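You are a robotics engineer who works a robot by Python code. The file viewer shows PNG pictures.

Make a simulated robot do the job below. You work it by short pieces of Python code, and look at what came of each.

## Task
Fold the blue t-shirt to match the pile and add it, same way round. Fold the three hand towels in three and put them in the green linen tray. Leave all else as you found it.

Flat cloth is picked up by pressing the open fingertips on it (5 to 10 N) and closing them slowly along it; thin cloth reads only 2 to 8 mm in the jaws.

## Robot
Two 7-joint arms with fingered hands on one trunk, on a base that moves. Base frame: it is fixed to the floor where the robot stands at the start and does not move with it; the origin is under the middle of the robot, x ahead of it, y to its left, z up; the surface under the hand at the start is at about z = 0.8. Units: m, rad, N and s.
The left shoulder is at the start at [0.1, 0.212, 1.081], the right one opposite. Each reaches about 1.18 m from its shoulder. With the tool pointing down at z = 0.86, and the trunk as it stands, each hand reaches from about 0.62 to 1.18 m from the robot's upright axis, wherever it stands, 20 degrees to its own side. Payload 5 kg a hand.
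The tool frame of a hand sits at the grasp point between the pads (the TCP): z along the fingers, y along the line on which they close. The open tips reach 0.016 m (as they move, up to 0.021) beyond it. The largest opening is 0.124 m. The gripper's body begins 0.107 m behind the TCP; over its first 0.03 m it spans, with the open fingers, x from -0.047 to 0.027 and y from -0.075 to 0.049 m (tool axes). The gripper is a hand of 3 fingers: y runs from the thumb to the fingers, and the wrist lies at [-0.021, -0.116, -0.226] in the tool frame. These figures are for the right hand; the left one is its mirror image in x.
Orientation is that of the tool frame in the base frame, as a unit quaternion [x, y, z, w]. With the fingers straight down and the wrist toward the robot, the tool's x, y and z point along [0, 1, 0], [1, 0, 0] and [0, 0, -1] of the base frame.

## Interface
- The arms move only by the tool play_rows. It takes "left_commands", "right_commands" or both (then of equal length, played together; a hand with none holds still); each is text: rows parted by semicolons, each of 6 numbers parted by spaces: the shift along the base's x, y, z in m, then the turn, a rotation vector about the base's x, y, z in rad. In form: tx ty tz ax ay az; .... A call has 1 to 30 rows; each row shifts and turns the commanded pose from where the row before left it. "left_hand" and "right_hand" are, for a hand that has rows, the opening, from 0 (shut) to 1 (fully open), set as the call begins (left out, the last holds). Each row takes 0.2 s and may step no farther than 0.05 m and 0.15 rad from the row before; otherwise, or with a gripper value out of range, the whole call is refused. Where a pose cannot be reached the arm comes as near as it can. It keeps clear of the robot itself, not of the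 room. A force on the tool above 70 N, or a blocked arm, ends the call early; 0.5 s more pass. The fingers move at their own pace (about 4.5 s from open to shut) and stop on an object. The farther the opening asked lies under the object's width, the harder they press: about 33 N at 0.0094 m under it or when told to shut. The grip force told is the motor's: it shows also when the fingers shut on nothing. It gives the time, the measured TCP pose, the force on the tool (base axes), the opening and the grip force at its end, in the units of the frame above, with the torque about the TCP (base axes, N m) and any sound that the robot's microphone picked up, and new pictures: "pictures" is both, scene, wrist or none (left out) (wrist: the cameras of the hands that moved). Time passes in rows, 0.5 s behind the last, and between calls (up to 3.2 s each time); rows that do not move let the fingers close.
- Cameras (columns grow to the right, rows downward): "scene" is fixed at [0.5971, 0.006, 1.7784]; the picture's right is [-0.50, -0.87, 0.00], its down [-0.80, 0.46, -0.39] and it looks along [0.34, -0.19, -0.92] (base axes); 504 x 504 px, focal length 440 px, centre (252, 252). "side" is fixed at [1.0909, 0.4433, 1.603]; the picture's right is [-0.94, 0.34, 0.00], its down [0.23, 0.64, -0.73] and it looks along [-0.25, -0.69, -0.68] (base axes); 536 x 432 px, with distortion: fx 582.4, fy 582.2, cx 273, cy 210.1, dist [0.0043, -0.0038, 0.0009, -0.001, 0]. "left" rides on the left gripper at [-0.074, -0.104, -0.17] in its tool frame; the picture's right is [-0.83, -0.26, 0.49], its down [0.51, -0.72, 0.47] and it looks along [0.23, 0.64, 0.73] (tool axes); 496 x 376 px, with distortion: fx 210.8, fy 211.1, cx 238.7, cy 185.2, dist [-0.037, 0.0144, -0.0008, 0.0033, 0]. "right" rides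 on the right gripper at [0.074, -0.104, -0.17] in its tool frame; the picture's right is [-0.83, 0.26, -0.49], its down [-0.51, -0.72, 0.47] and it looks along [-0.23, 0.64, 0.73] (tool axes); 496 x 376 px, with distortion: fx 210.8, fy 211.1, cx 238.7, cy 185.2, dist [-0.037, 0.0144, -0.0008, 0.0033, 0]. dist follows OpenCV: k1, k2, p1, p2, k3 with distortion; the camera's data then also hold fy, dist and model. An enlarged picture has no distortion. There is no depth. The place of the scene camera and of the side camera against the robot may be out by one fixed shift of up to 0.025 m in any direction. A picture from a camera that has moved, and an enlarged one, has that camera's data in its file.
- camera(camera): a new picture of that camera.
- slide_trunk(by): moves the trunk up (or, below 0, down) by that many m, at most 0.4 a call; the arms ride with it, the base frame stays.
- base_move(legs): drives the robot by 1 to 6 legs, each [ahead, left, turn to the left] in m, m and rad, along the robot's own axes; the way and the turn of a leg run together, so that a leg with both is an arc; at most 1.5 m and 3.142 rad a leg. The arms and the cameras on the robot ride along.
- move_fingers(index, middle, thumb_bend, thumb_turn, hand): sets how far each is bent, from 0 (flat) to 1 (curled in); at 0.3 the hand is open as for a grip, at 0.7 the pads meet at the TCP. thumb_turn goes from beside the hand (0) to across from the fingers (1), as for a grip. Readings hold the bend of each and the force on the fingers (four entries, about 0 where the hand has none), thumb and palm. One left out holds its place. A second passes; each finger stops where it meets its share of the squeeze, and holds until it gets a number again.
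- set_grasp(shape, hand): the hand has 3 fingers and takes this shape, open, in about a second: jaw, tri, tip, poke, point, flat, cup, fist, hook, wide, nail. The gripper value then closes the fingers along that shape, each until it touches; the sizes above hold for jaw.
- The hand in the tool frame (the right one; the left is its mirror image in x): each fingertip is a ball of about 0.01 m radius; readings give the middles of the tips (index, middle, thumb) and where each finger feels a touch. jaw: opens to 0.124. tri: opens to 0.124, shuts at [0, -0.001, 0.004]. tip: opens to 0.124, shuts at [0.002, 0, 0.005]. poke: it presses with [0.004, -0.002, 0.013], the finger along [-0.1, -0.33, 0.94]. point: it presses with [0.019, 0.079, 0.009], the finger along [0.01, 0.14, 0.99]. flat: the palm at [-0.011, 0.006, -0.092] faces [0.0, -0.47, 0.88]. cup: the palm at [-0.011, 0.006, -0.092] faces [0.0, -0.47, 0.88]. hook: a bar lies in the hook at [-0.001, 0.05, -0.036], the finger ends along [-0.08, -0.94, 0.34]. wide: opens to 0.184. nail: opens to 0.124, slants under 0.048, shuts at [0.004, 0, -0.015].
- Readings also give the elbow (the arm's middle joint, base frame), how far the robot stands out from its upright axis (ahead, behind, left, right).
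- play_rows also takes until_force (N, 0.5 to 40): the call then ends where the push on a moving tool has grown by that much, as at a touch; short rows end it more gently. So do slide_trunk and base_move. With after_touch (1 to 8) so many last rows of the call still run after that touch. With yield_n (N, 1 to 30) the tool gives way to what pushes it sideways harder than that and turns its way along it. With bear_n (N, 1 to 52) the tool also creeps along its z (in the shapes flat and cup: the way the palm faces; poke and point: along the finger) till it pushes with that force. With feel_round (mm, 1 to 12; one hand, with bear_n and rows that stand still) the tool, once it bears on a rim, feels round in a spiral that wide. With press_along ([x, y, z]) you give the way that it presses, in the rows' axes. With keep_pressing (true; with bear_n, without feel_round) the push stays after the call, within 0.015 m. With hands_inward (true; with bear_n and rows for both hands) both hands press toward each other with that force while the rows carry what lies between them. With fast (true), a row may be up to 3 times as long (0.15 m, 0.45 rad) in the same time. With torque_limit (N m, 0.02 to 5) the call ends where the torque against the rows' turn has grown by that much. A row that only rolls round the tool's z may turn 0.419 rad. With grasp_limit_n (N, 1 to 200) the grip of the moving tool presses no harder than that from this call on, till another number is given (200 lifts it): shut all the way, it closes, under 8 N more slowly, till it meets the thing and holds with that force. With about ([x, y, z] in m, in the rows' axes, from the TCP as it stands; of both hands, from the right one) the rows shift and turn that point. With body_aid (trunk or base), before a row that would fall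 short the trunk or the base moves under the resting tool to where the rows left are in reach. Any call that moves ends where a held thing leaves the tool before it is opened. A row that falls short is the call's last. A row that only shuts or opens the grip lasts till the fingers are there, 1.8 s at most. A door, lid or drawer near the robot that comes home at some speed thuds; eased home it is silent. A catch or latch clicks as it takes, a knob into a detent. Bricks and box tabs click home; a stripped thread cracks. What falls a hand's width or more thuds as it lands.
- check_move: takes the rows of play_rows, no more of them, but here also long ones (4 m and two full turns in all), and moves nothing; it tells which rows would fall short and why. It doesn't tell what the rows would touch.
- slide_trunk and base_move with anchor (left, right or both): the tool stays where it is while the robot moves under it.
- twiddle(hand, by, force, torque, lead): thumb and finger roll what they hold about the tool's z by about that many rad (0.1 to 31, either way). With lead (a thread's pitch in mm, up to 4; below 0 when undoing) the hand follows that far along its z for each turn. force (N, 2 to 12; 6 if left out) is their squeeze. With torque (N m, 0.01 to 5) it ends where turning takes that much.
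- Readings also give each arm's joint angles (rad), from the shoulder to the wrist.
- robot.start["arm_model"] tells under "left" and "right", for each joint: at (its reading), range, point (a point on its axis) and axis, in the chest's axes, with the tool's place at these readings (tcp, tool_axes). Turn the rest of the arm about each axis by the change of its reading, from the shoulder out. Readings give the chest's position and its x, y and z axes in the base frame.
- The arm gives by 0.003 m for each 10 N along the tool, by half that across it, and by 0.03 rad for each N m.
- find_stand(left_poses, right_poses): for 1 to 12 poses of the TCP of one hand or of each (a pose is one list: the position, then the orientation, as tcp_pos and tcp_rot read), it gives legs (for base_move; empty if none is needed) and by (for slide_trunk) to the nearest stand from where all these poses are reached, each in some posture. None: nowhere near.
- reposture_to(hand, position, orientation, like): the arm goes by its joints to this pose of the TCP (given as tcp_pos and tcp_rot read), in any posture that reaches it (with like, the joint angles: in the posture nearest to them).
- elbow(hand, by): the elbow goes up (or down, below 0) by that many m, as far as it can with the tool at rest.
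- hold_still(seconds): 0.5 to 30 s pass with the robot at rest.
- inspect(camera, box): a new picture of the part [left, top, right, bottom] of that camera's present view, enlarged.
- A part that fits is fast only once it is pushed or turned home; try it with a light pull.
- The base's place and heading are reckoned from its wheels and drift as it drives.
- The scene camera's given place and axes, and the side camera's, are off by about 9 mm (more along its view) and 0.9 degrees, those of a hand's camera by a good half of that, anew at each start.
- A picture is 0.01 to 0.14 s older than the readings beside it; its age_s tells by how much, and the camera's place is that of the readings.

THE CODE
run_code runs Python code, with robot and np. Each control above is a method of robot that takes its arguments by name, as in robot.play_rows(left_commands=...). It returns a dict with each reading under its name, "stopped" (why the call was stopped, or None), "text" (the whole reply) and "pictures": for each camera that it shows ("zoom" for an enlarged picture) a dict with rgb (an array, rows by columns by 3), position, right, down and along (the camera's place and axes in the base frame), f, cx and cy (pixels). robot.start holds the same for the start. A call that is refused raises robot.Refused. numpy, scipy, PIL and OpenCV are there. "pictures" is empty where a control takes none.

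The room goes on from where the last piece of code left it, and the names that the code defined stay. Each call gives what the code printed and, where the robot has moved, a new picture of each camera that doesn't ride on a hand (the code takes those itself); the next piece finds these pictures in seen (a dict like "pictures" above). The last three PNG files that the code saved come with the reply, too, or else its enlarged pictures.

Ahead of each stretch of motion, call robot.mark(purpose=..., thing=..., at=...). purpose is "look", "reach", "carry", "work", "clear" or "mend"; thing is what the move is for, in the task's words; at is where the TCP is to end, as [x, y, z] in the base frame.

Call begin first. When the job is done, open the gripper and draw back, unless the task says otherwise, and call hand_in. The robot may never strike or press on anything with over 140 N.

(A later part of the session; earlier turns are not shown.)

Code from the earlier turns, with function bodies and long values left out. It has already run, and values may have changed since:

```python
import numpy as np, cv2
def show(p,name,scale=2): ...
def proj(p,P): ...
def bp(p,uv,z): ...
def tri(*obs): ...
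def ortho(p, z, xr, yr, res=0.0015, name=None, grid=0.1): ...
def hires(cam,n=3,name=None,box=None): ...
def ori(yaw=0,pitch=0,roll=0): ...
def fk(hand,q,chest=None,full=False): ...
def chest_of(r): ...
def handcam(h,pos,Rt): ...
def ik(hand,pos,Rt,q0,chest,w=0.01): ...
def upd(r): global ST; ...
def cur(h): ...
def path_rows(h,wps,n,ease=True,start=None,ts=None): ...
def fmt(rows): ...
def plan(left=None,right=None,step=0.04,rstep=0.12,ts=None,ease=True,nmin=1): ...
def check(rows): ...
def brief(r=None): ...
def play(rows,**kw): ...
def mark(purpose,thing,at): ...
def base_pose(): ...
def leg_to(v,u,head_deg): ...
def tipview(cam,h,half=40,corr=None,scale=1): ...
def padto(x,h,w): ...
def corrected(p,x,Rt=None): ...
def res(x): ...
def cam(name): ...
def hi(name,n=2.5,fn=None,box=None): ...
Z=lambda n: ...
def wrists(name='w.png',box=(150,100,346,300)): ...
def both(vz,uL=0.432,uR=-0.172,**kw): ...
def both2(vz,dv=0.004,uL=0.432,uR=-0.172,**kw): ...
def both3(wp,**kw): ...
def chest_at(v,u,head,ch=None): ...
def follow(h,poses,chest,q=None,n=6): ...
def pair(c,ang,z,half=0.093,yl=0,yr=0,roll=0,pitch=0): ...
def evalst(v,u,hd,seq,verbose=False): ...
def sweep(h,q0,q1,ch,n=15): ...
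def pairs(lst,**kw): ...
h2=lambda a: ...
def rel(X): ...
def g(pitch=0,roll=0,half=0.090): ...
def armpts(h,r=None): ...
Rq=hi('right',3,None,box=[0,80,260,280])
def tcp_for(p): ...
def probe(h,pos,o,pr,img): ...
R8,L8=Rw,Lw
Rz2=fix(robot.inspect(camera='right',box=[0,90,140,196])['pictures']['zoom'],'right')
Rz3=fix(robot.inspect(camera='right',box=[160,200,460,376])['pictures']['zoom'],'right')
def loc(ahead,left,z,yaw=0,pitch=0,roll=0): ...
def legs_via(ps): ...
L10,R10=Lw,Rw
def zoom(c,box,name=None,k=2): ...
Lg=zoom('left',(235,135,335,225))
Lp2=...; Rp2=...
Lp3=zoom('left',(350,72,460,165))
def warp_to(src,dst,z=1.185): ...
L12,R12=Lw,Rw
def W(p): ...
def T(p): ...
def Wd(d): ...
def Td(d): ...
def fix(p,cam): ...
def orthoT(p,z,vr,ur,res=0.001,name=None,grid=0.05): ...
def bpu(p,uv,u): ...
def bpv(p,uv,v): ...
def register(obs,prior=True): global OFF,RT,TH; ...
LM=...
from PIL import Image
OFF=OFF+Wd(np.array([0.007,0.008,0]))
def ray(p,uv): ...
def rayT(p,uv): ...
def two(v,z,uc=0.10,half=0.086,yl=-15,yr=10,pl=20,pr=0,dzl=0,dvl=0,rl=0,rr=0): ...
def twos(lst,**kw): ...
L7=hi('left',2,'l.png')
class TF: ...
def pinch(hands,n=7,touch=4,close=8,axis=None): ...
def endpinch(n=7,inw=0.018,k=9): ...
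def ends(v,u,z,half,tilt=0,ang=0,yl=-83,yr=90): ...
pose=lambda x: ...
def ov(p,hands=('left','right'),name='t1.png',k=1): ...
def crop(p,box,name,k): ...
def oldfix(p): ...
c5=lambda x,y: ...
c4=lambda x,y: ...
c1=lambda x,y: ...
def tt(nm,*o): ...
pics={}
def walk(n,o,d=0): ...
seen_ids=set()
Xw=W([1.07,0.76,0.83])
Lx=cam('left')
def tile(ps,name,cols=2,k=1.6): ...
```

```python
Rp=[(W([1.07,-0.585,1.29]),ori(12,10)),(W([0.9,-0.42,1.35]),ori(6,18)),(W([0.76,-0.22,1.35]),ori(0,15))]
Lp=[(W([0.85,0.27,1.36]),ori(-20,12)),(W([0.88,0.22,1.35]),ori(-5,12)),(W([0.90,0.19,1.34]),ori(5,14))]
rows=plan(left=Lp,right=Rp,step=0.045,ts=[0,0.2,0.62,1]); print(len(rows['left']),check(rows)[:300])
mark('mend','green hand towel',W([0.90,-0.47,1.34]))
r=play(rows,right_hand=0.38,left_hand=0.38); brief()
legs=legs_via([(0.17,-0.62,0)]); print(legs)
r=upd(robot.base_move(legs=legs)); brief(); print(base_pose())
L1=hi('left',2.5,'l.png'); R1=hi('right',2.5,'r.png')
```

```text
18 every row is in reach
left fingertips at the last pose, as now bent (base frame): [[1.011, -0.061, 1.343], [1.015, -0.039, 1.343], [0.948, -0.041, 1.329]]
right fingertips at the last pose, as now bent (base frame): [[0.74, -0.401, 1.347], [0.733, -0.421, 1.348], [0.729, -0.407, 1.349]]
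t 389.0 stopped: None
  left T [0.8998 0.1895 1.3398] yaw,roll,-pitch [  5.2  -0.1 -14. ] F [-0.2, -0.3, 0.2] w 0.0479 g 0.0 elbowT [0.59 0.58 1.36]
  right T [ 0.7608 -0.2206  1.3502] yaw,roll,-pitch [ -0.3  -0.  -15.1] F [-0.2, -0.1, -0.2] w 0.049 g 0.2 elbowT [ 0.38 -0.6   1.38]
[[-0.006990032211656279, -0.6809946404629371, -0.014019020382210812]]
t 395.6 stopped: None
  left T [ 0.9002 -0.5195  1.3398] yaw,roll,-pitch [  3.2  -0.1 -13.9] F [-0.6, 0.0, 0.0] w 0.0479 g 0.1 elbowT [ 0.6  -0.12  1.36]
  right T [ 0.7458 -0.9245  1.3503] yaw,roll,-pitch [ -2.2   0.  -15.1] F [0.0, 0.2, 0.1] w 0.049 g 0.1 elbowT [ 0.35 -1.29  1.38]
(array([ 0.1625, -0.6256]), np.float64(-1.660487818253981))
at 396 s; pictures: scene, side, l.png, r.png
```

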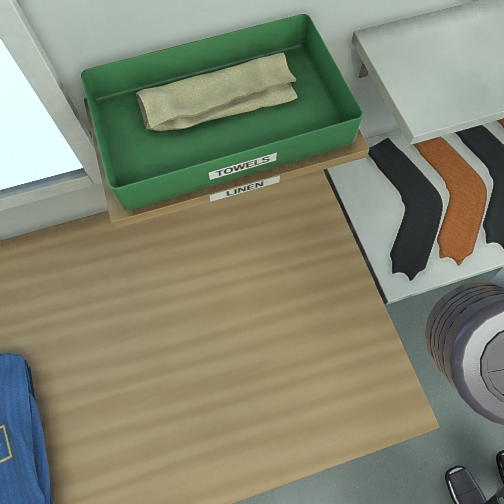

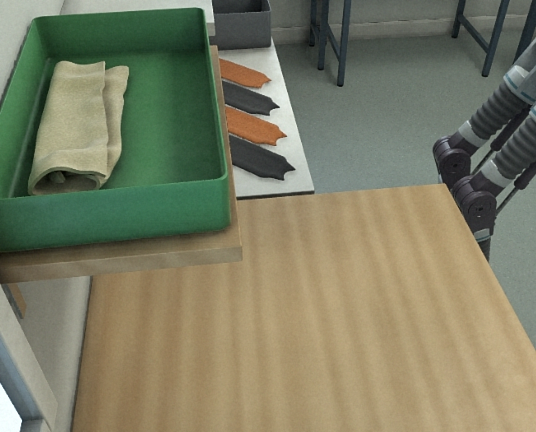

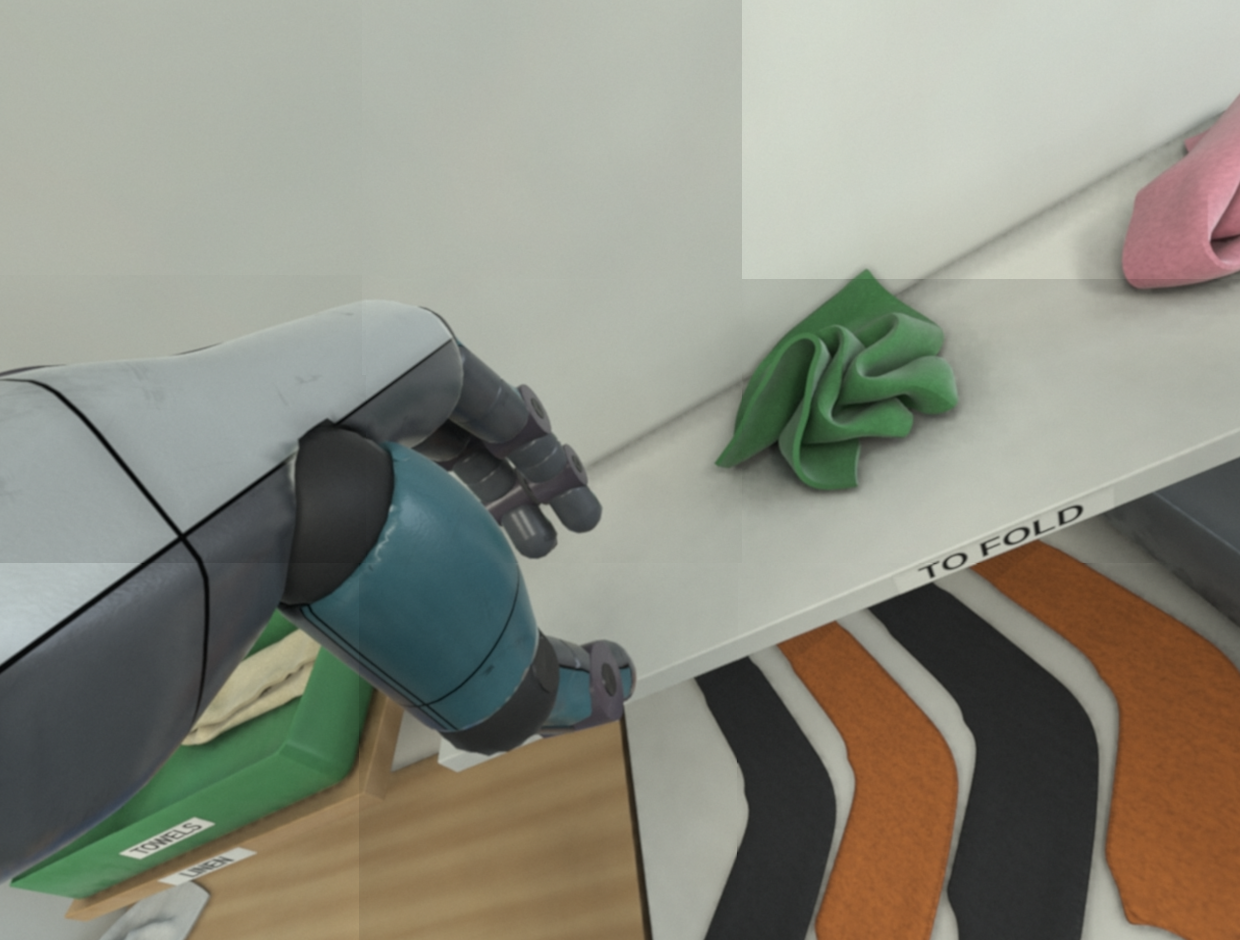

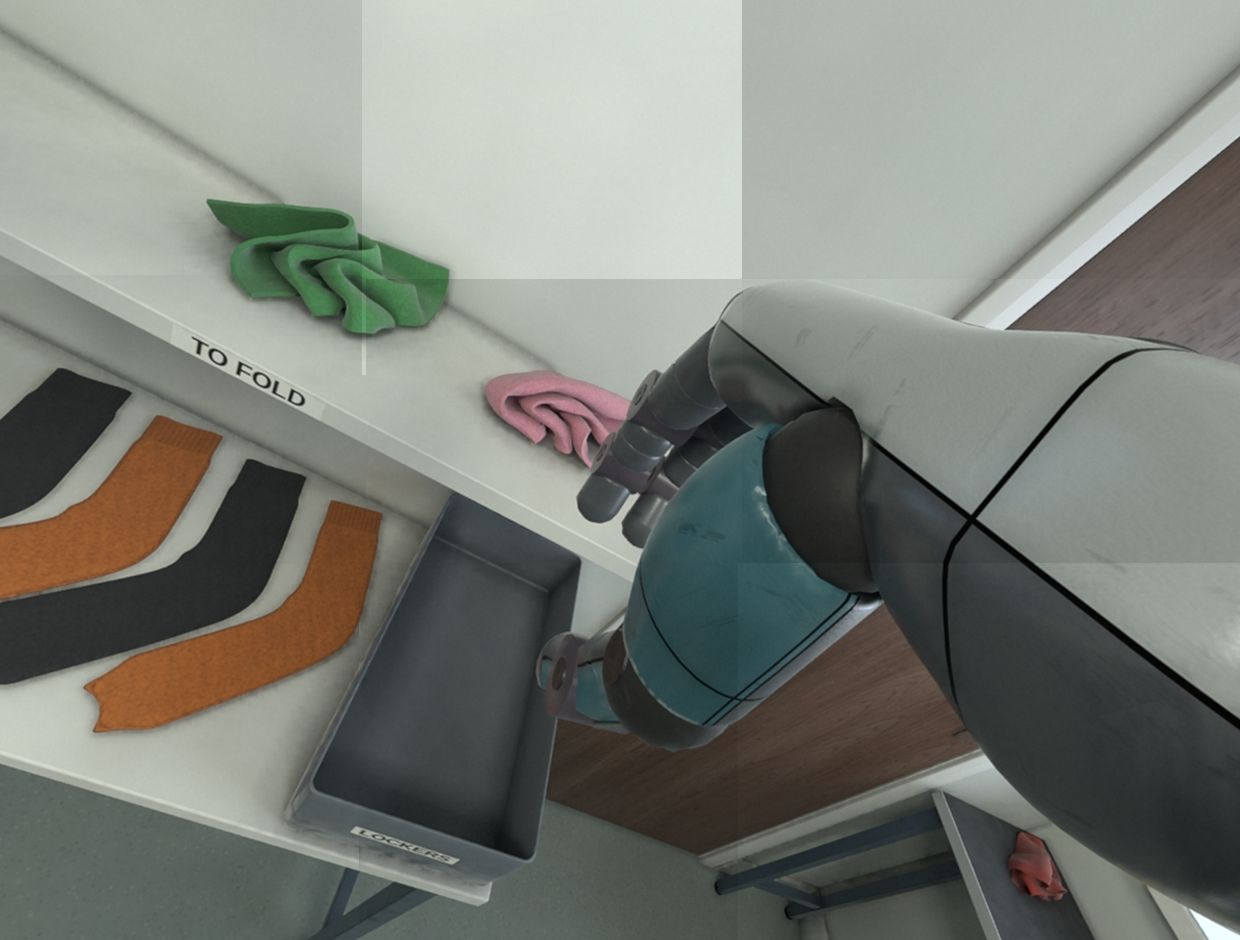

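```python
g1=tt('G1',(L1,np.array([716,462.])),(R1,np.array([207,201.])))
g2=tt('G2',(L1,np.array([857,488.])),(R1,np.array([253,298.])))
g3=tt('G3',(L1,np.array([867,269.])),(R1,np.array([449,270.])))
print(T(bp(L1,np.array([439,757.]),1.165)),LM['wshelf FL'])
LM['G1']=np.array([1.083,-0.559,1.191]); LM['G2']=np.array([1.018,-0.635,1.168])
register([(L1,np.array([716,462.]),LM['G1']),(R1,np.array([207,201.]),LM['G1']),(L1,np.array([857,488.]),LM['G2']),(R1,np.array([253,298.]),LM['G2']),(L1,np.array([439,757.]),LM['wshelf FL'])])
brief()
g1=tt('G1',(L1,np.array([716,462.])),(R1,np.array([207,201.])))
Rg=ori(15,0); Pg=W([1.106,-0.592,1.193])
print(check(plan(left=[(W([1.03,-0.575,1.30]),ori(12,8)),(W([1.10,-0.59,1.245]),Rg),(Pg,Rg)]))[:300])
```

```text
G1 [ 1.0868 -0.5695  1.1959] [0.0004, 0.0004]
G2 [ 1.0295 -0.6483  1.1678] [0.0019, 0.0019]
G3 [ 1.2119 -0.7562  1.2056] [0.0022, 0.0022]
[ 0.9636 -0.2755  1.165 ] [ 0.946 -0.266  1.163]
reg -0.84 [ 0.0112 -0.0006] res mm [ 0. -2.  6.  3. -3.  0. -6. -1.  1.  2.]
t 395.6 stopped: None
  left T [ 0.8876 -0.5113  1.3398] yaw,roll,-pitch [  4.1  -0.1 -13.9] F [-0.6, 0.0, 0.0] w 0.0479 g 0.1 elbowT [ 0.59 -0.12  1.36]
  right T [ 0.7392 -0.9185  1.3503] yaw,roll,-pitch [ -1.4   0.  -15.1] F [0.0, 0.2, 0.1] w 0.049 g 0.1 elbowT [ 0.35 -1.29  1.38]
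G1 [ 1.075  -0.5585  1.1959] [0.0004, 0.0004]
every row is in reach
left fingertips at the last pose, as now bent (base frame): [[1.005, -0.88, 1.188], [1.006, -0.857, 1.188], [0.939, -0.87, 1.19]]
at 396 s; pictures: scene, side
```

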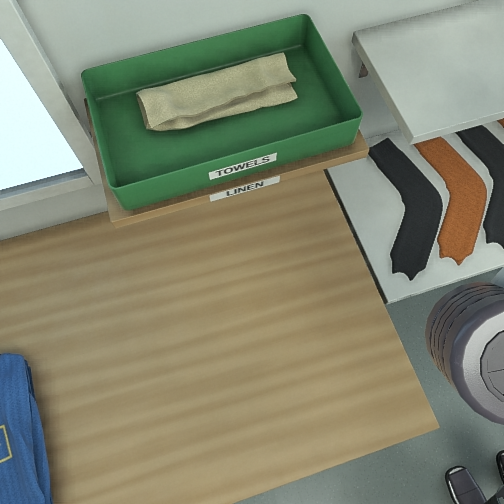

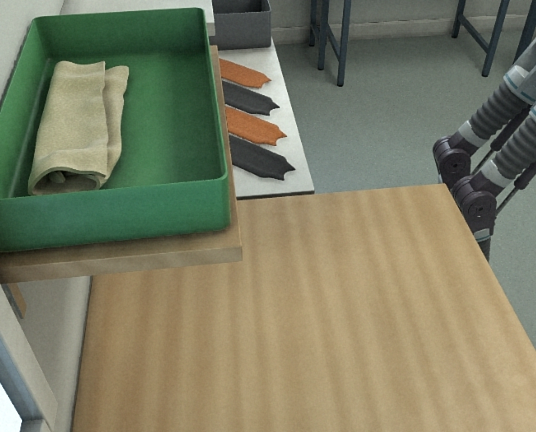

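```python
Rg=ori(15,0); Pg=W([1.104,-0.59,1.194])
mark('reach','green hand towel',Pg)
r=play(plan(left=[(W([1.03,-0.575,1.30]),ori(12,8)),(W([1.098,-0.59,1.245]),Rg),(Pg,Rg)],step=0.035),left_hand=0.42)
for i in range(3):
    r=play({'left':Z(4 if i==0 else 2)},bear_n=7); 
    if r['left_ft_force'][2]>4.5: break
brief()
L4=zoom('left',[150,110,390,330],'r0.png')
r=play({'left':Z(8)},bear_n=7,left_hand=0); brief(); print(r['left_bend'])
L5=zoom('left',[150,110,390,330],'r.png')
```

```text
t 400.3 stopped: None
  left T [ 1.1032 -0.5918  1.1826] yaw,roll,-pitch [14.9 -0.3 -0. ] F [0.4, 0.1, 7.6] w 0.0509 g 0.0 elbowT [ 0.68 -0.3   1.31]
  right T [ 0.7381 -0.9199  1.3503] yaw,roll,-pitch [ -1.4   0.  -15.1] F [-0.4, -0.2, 0.2] w 0.049 g 0.0 elbowT [ 0.35 -1.29  1.38]
t 404.2 stopped: None
  left T [ 1.104  -0.591   1.1816] yaw,roll,-pitch [14.9 -0.4 -0.4] F [-0.2, 1.4, 7.4] w 0.0 g 33.4 elbowT [ 0.68 -0.3   1.3 ]
  right T [ 0.7384 -0.9195  1.3504] yaw,roll,-pitch [ -1.4   0.  -15.1] F [-0.2, 0.0, 0.1] w 0.049 g 0.2 elbowT [ 0.35 -1.29  1.38]
[0.71, 0.72, 0.72, 1.0]
at 404 s; pictures: scene, side, r0.png, r.png
```

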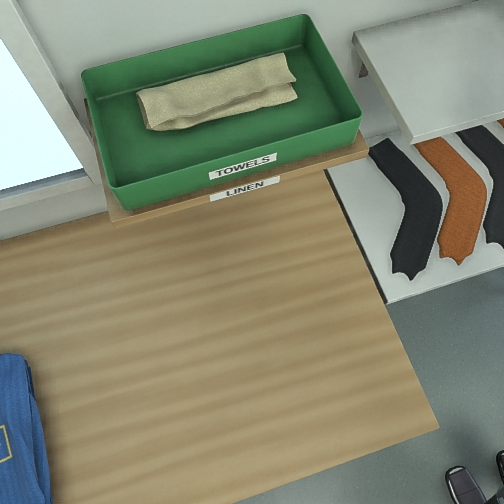

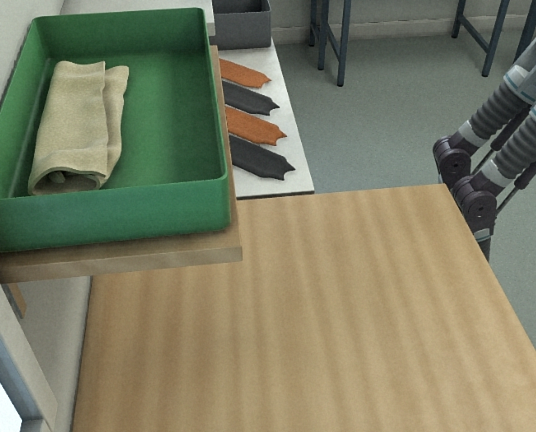

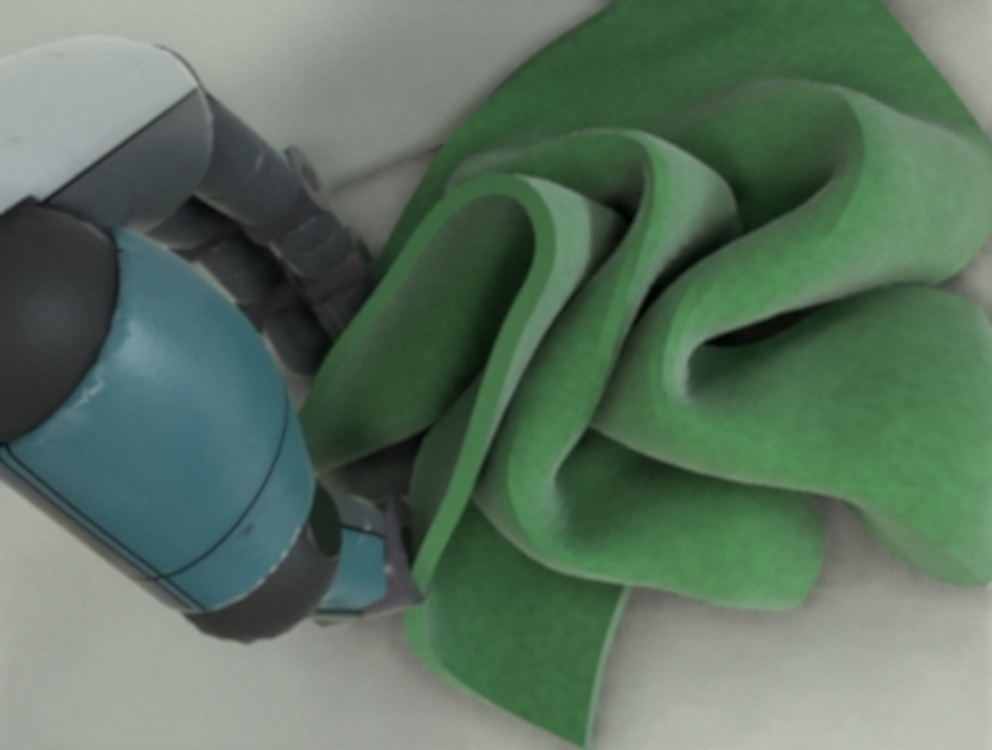

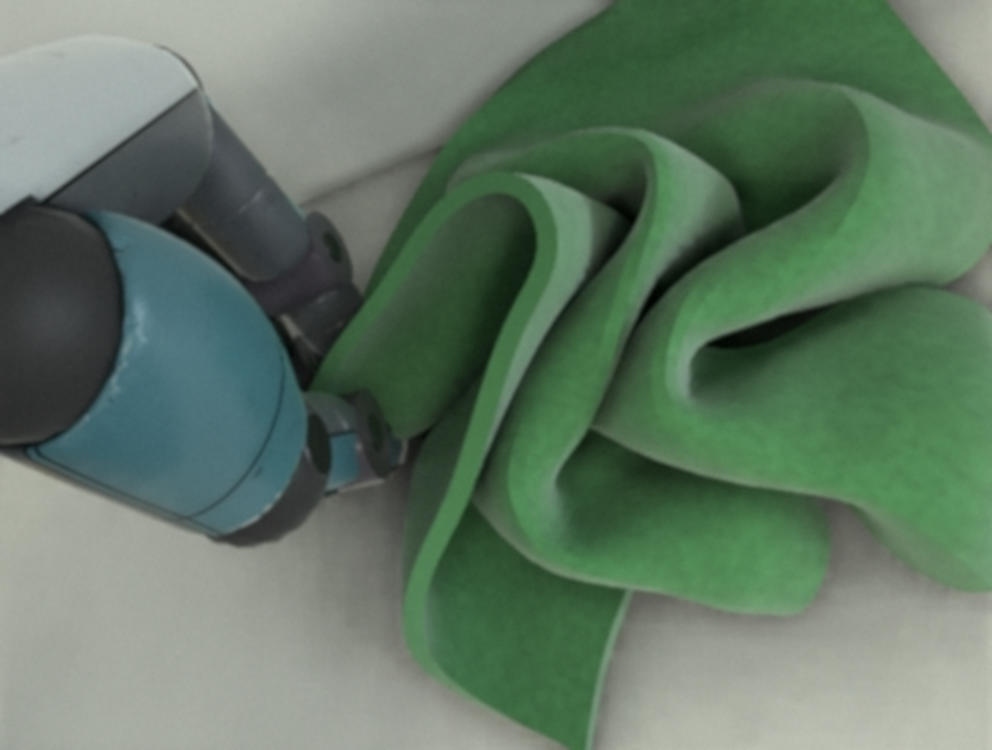

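```python
Rb=zoom('right',[70,65,190,145],'a.png')
mark('work','green hand towel',W([1.07,-0.592,1.195]))
r=play(plan(left=[(W([1.098,-0.591,1.192]),Rg),(W([1.068,-0.596,1.196]),Rg)],step=0.008)); brief()
Ra=zoom('right',[70,65,190,145],'b.png')
L6=zoom('left',[150,110,390,330],'r.png')
```

```text
t 406.6 stopped: None
  left T [ 1.0678 -0.5962  1.192 ] yaw,roll,-pitch [14.9  0.6  0.2] F [0.5, 0.2, -0.3] w 0.0 g 17.9 elbowT [ 0.68 -0.28  1.31]
  right T [ 0.7393 -0.9201  1.3498] yaw,roll,-pitch [ -1.4   0.  -15.1] F [-0.4, 0.0, 0.1] w 0.049 g 0.0 elbowT [ 0.35 -1.29  1.38]
at 407 s; pictures: scene, side, a.png, b.png, r.png
```

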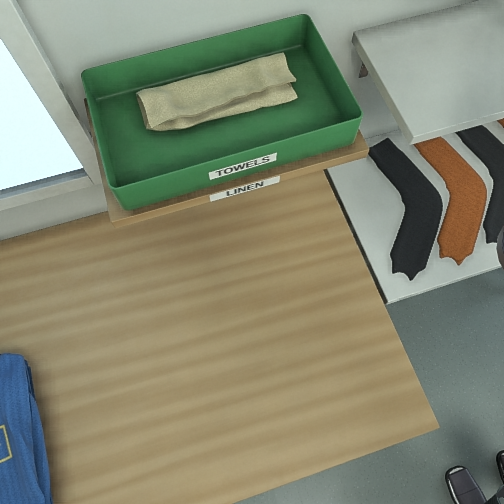

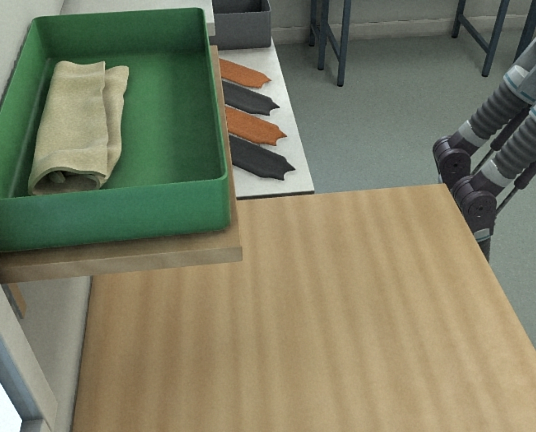

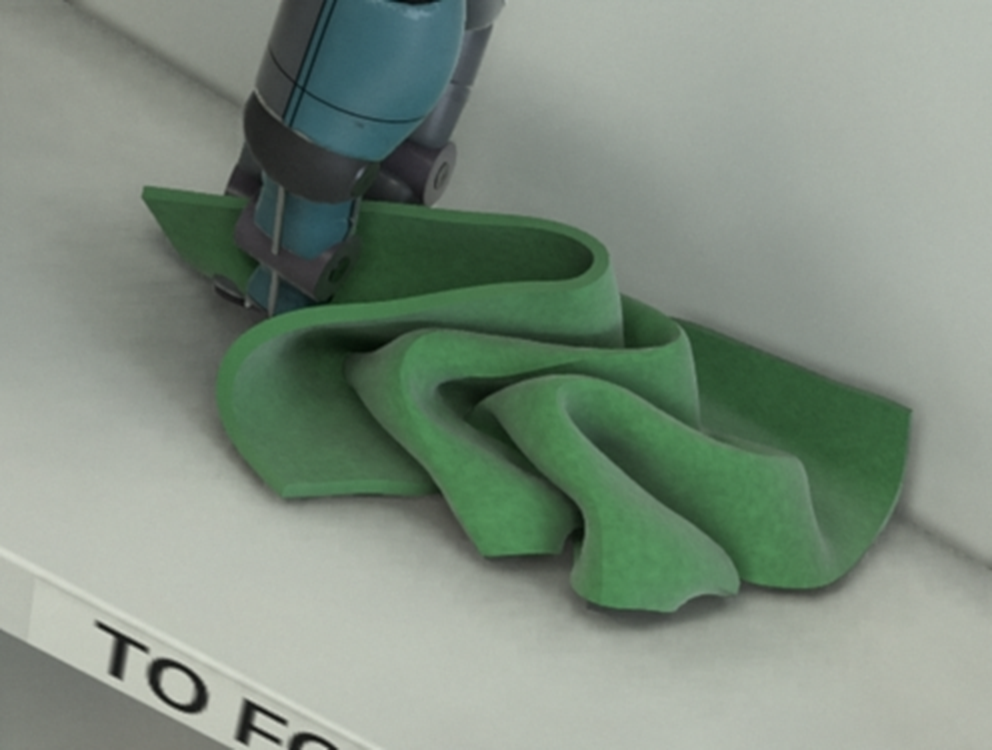

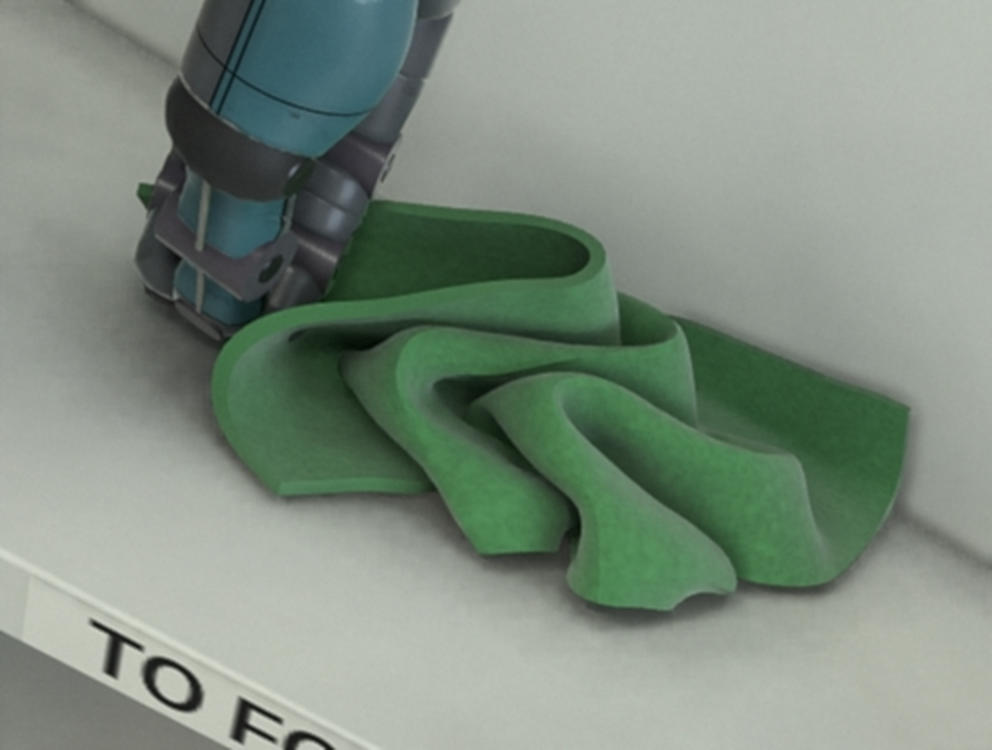

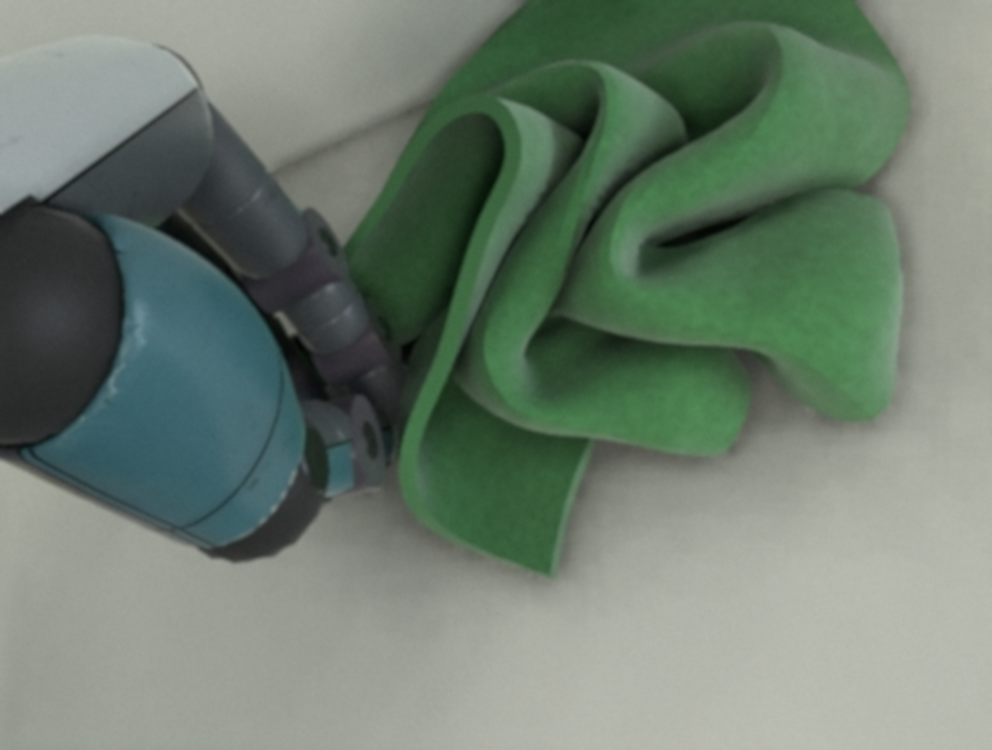

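```python
mark('reach','white hand towel',W([1.1,0.63,0.82]))
rows=plan(left=[(W([1.05,-0.585,1.28]),ori(15,4)),(W([0.95,-0.47,1.34]),ori(15,8)),(W([0.86,-0.33,1.32]),ori(18,8))],step=0.045)
r=play(rows,left_hand=0.45); brief()
legs=legs_via([(0.15,0.09,0)]); print(legs)
r=upd(robot.base_move(legs=legs)); brief(); print(base_pose())
L1=hi('left',2.5,'l.png'); R1=hi('right',2.5,'r.png')
```

```text
t 409.8 stopped: None
  left T [ 0.8593 -0.3305  1.3194] yaw,roll,-pitch [18.3 -0.4 -8.1] F [-0.5, -0.2, 0.0] w 0.0562 g 0.1 elbowT [ 0.49 -0.02  1.33]
  right T [ 0.7392 -0.9202  1.3497] yaw,roll,-pitch [ -1.4   0.  -15.1] F [-0.3, -0.2, 0.2] w 0.049 g 0.0 elbowT [ 0.35 -1.29  1.37]
[[-0.006773135428202824, 0.718421131181974, 0.014275789404860184]]
t 416.6 stopped: None
  left T [0.854  0.4081 1.3187] yaw,roll,-pitch [18.5 -0.4 -7.9] F [0.0, 0.1, 0.0] w 0.0562 g 0.1 elbowT [0.48 0.71 1.33]
  right T [ 0.7357 -0.1817  1.35  ] yaw,roll,-pitch [ -1.3  -0.1 -15.1] F [-0.1, -0.1, 0.1] w 0.049 g 0.1 elbowT [ 0.35 -0.55  1.38]
(array([0.1554, 0.1089]), np.float64(-0.07309734844599178))
at 417 s; pictures: scene, side, l.png, r.png
```

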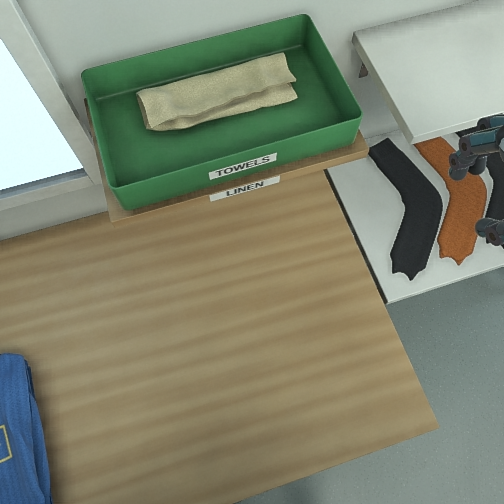

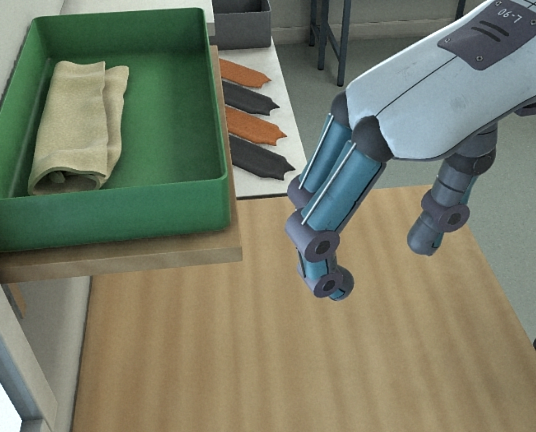

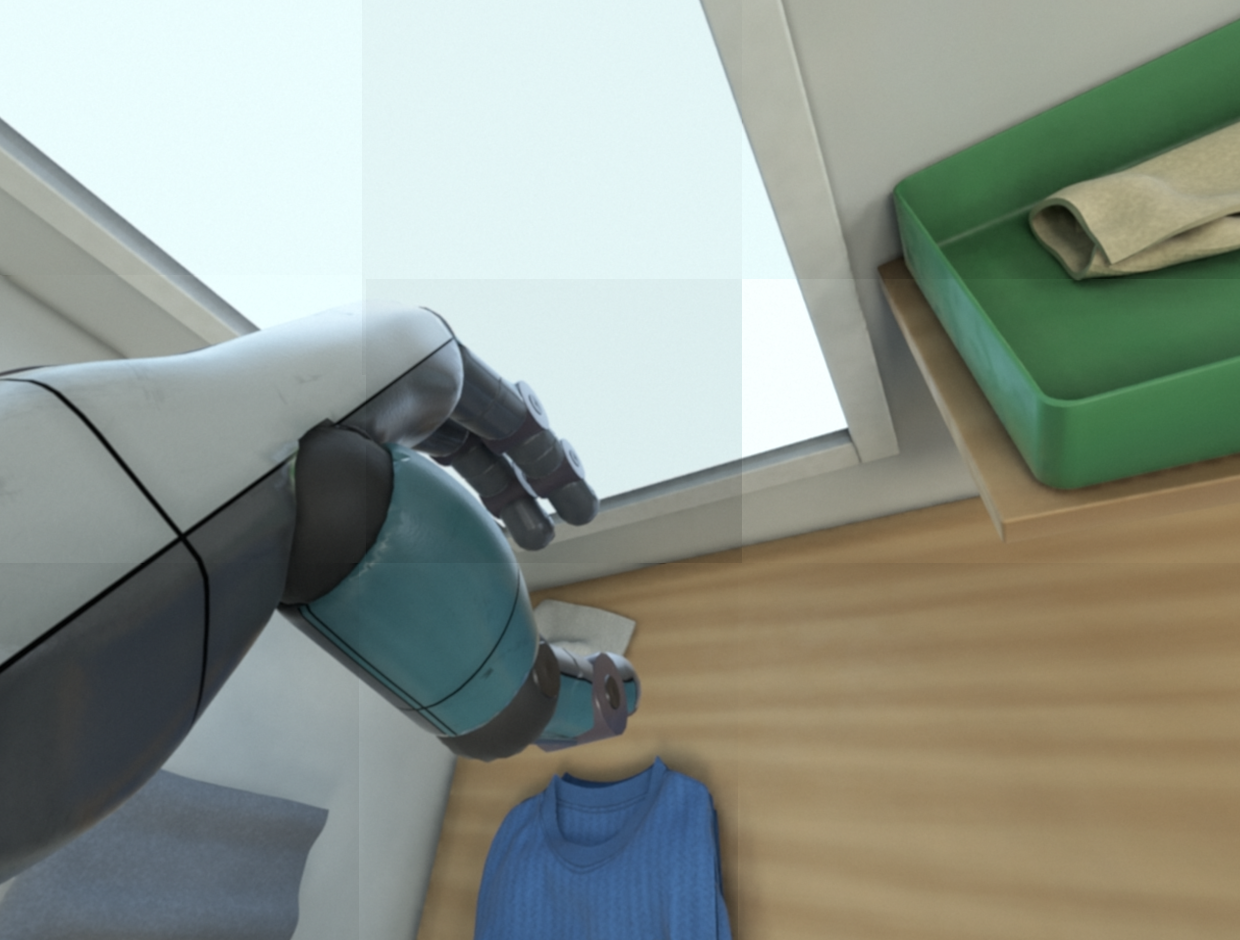

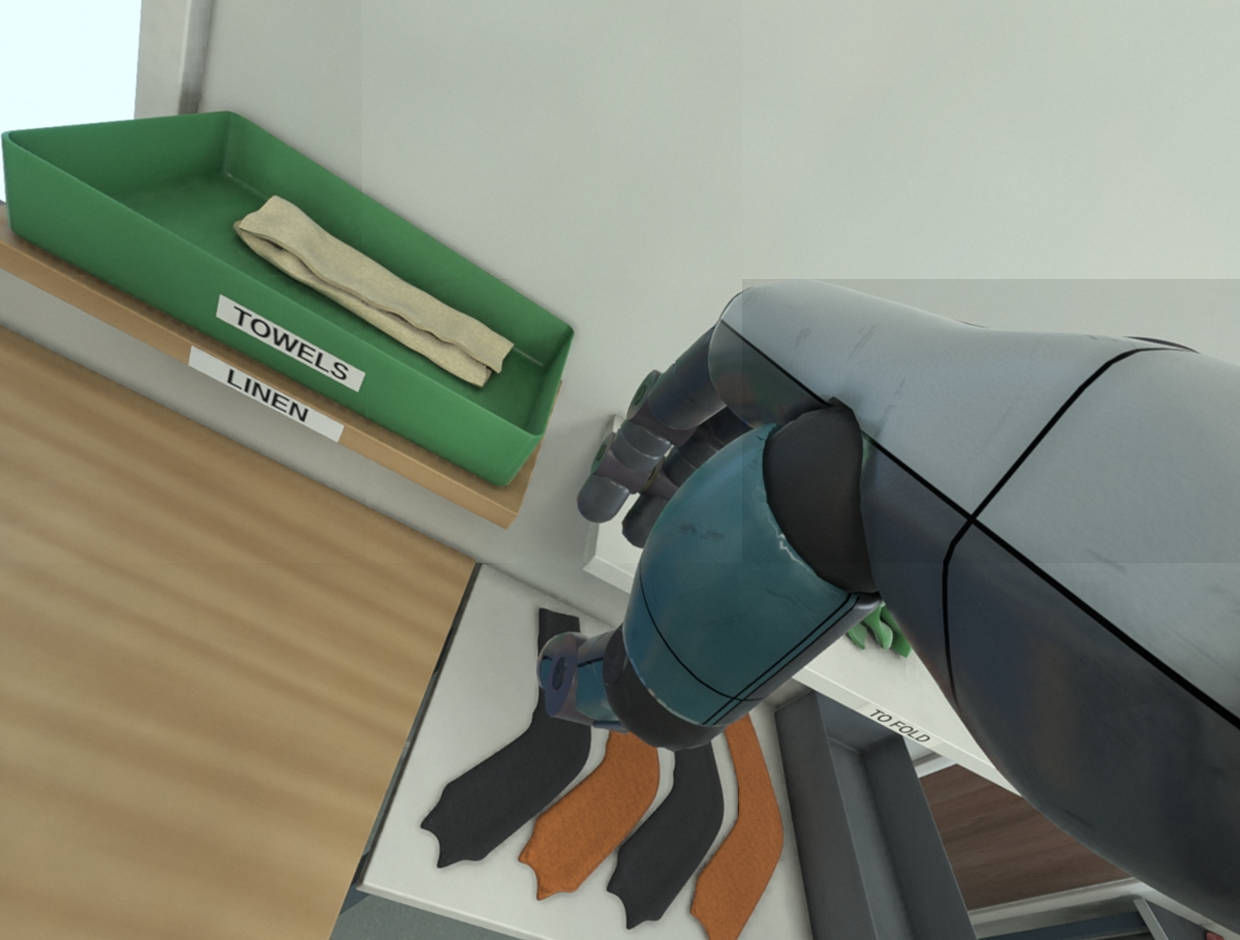

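```python
obs=[(L1,np.array([1003,522.]),LM['lshelf FL']),(R1,np.array([514,510.]),LM['lshelf FR']),(R1,np.array([476,562.]),LM['table BR']),(R1,np.array([359,885.]),LM['wtable FL']),(R1,np.array([596,556.]),LM['wshelf FL'])]
register(obs); brief()
D=hi('side',2); ov(D,name='d.png')
print(T(bp(L1,np.array([636,621.]),0.803)))
o=orthoT(L1,0.803,(0.8,1.22),(0.45,0.98),res=0.0007,name='o1.png')
print(armpts('left'))
```

```text
reg 0.41 [-0.0174 -0.0081] res mm [ 1. -4.  3. 10. -7. -5. -2. -2. -1.  6.]
t 416.6 stopped: None
  left T [0.8706 0.4157 1.3187] yaw,roll,-pitch [18.1 -0.4 -7.9] F [0.0, 0.1, 0.0] w 0.0562 g 0.1 elbowT [0.5  0.72 1.33]
  right T [ 0.7481 -0.1732  1.35  ] yaw,roll,-pitch [ -1.7  -0.1 -15.1] F [-0.1, -0.1, 0.1] w 0.049 g 0.1 elbowT [ 0.36 -0.54  1.38]
[1.0973 0.6704 0.803 ]
{'elbow': array([0.503, 0.722, 1.33 ]), 'bulge': array([0.641, 0.518, 1.451]), 'wrist': array([0.725, 0.392, 1.526])}
at 417 s; pictures: d.png, o1.png
```

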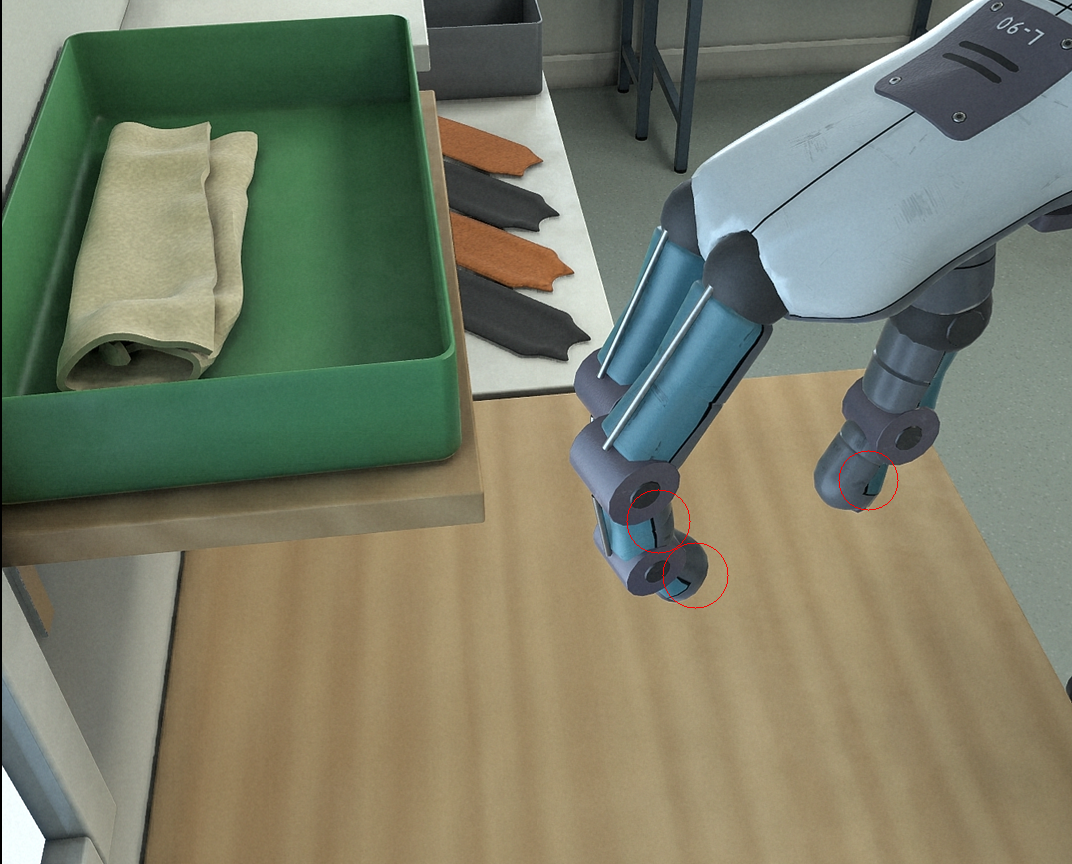

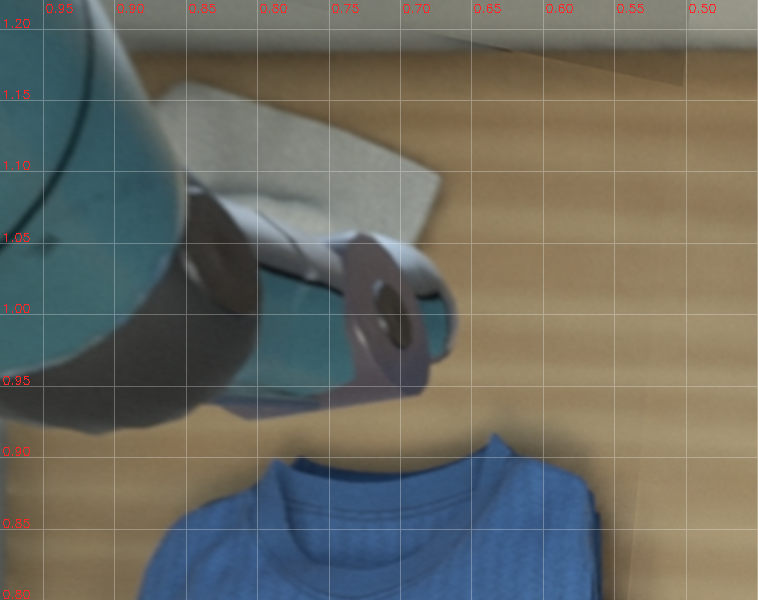

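```python
OFF=OFF-Wd(np.array([0.006,0,0]))
Rg=ori(26,0)
wp=[(W([0.98,0.56,1.12]),ori(23,5)),(W([1.065,0.70,0.94]),Rg),(W([1.08,0.714,0.875]),Rg)]
print(check(plan(left=wp+[(W([1.08,0.714,0.815]),Rg)]))[:300])
rows=plan(left=wp,step=0.045)
mark('reach','white hand towel',W([1.08,0.714,0.82]))
r=play(rows,left_hand=0.42); brief(); print(armpts('left'))
L2=hi('left',2.5,'l.png')
o=orthoT(L2,0.803,(0.9,1.22),(0.55,0.98),res=0.0005,name='o1.png')
```

```text
every row is in reach
left fingertips at the last pose, as now bent (base frame): [[1.334, 0.388, 0.811], [1.331, 0.411, 0.811], [1.258, 0.383, 0.812]]
t 420.3 stopped: None
  left T [1.0802 0.7128 0.8752] yaw,roll,-pitch [26.1  0.   0. ] F [-0.2, 0.1, 0.0] w 0.0524 g 0.0 elbowT [0.53 0.69 1.18]
  right T [ 0.7539 -0.1743  1.35  ] yaw,roll,-pitch [ -1.7  -0.  -15.1] F [-0.3, 0.0, 0.3] w 0.049 g 0.1 elbowT [ 0.37 -0.54  1.38]
{'elbow': array([0.531, 0.692, 1.179]), 'bulge': array([0.801, 0.685, 1.131]), 'wrist': array([0.967, 0.68 , 1.101])}
at 420 s; pictures: scene, side, l.png, o1.png
```

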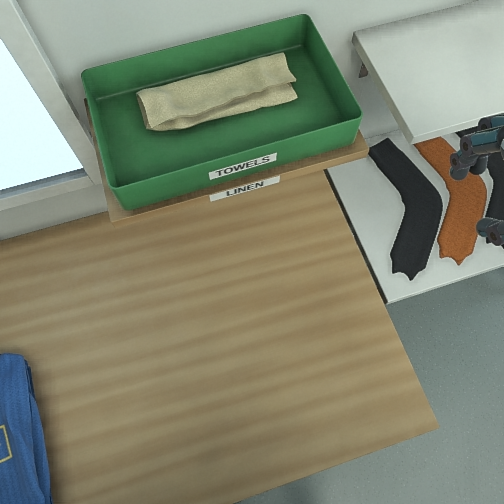

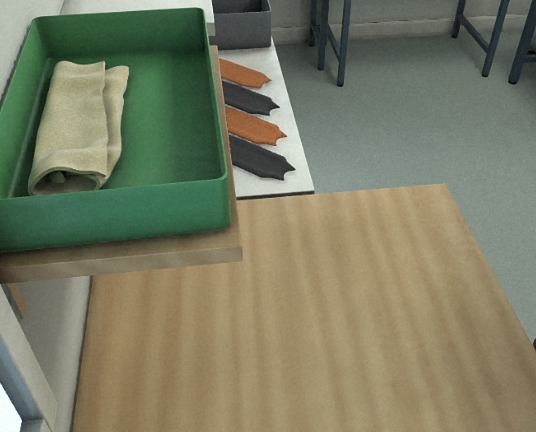

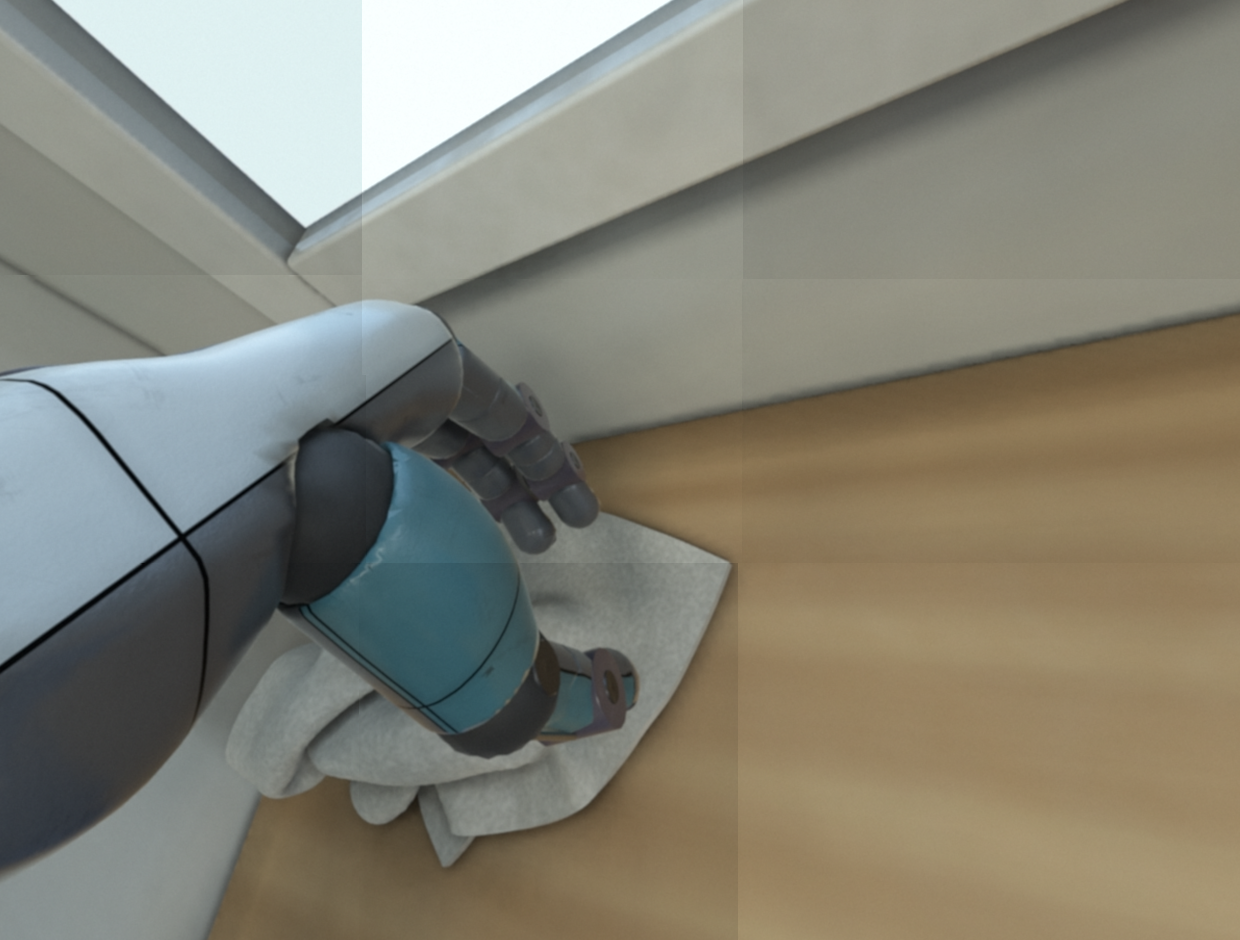

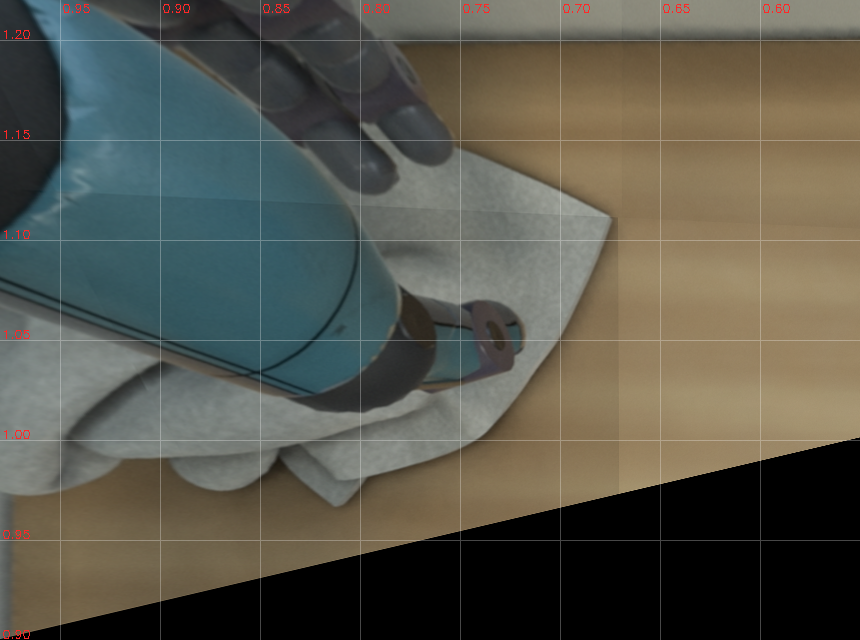

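```python
Rg=ori(23,0)
r=play(plan(left=[(W([1.091,0.72,0.85]),Rg),(W([1.091,0.72,0.822]),Rg)],step=0.025))
r=pinch(['left'],n=7)
L3=hi('left',2.5,'l.png')
```

```text
touch [('left', array([1.0908, 0.7204, 0.8146]), [0.3, 0.7, 6.4])]
pinch [('left', array([1.0912, 0.7196, 0.8148]), [0.5, 0.4, 6.7], 0.0, 32.8, [0.7, 0.71, 0.69, 1.0])]
at 427 s; pictures: scene, side, l.png
```

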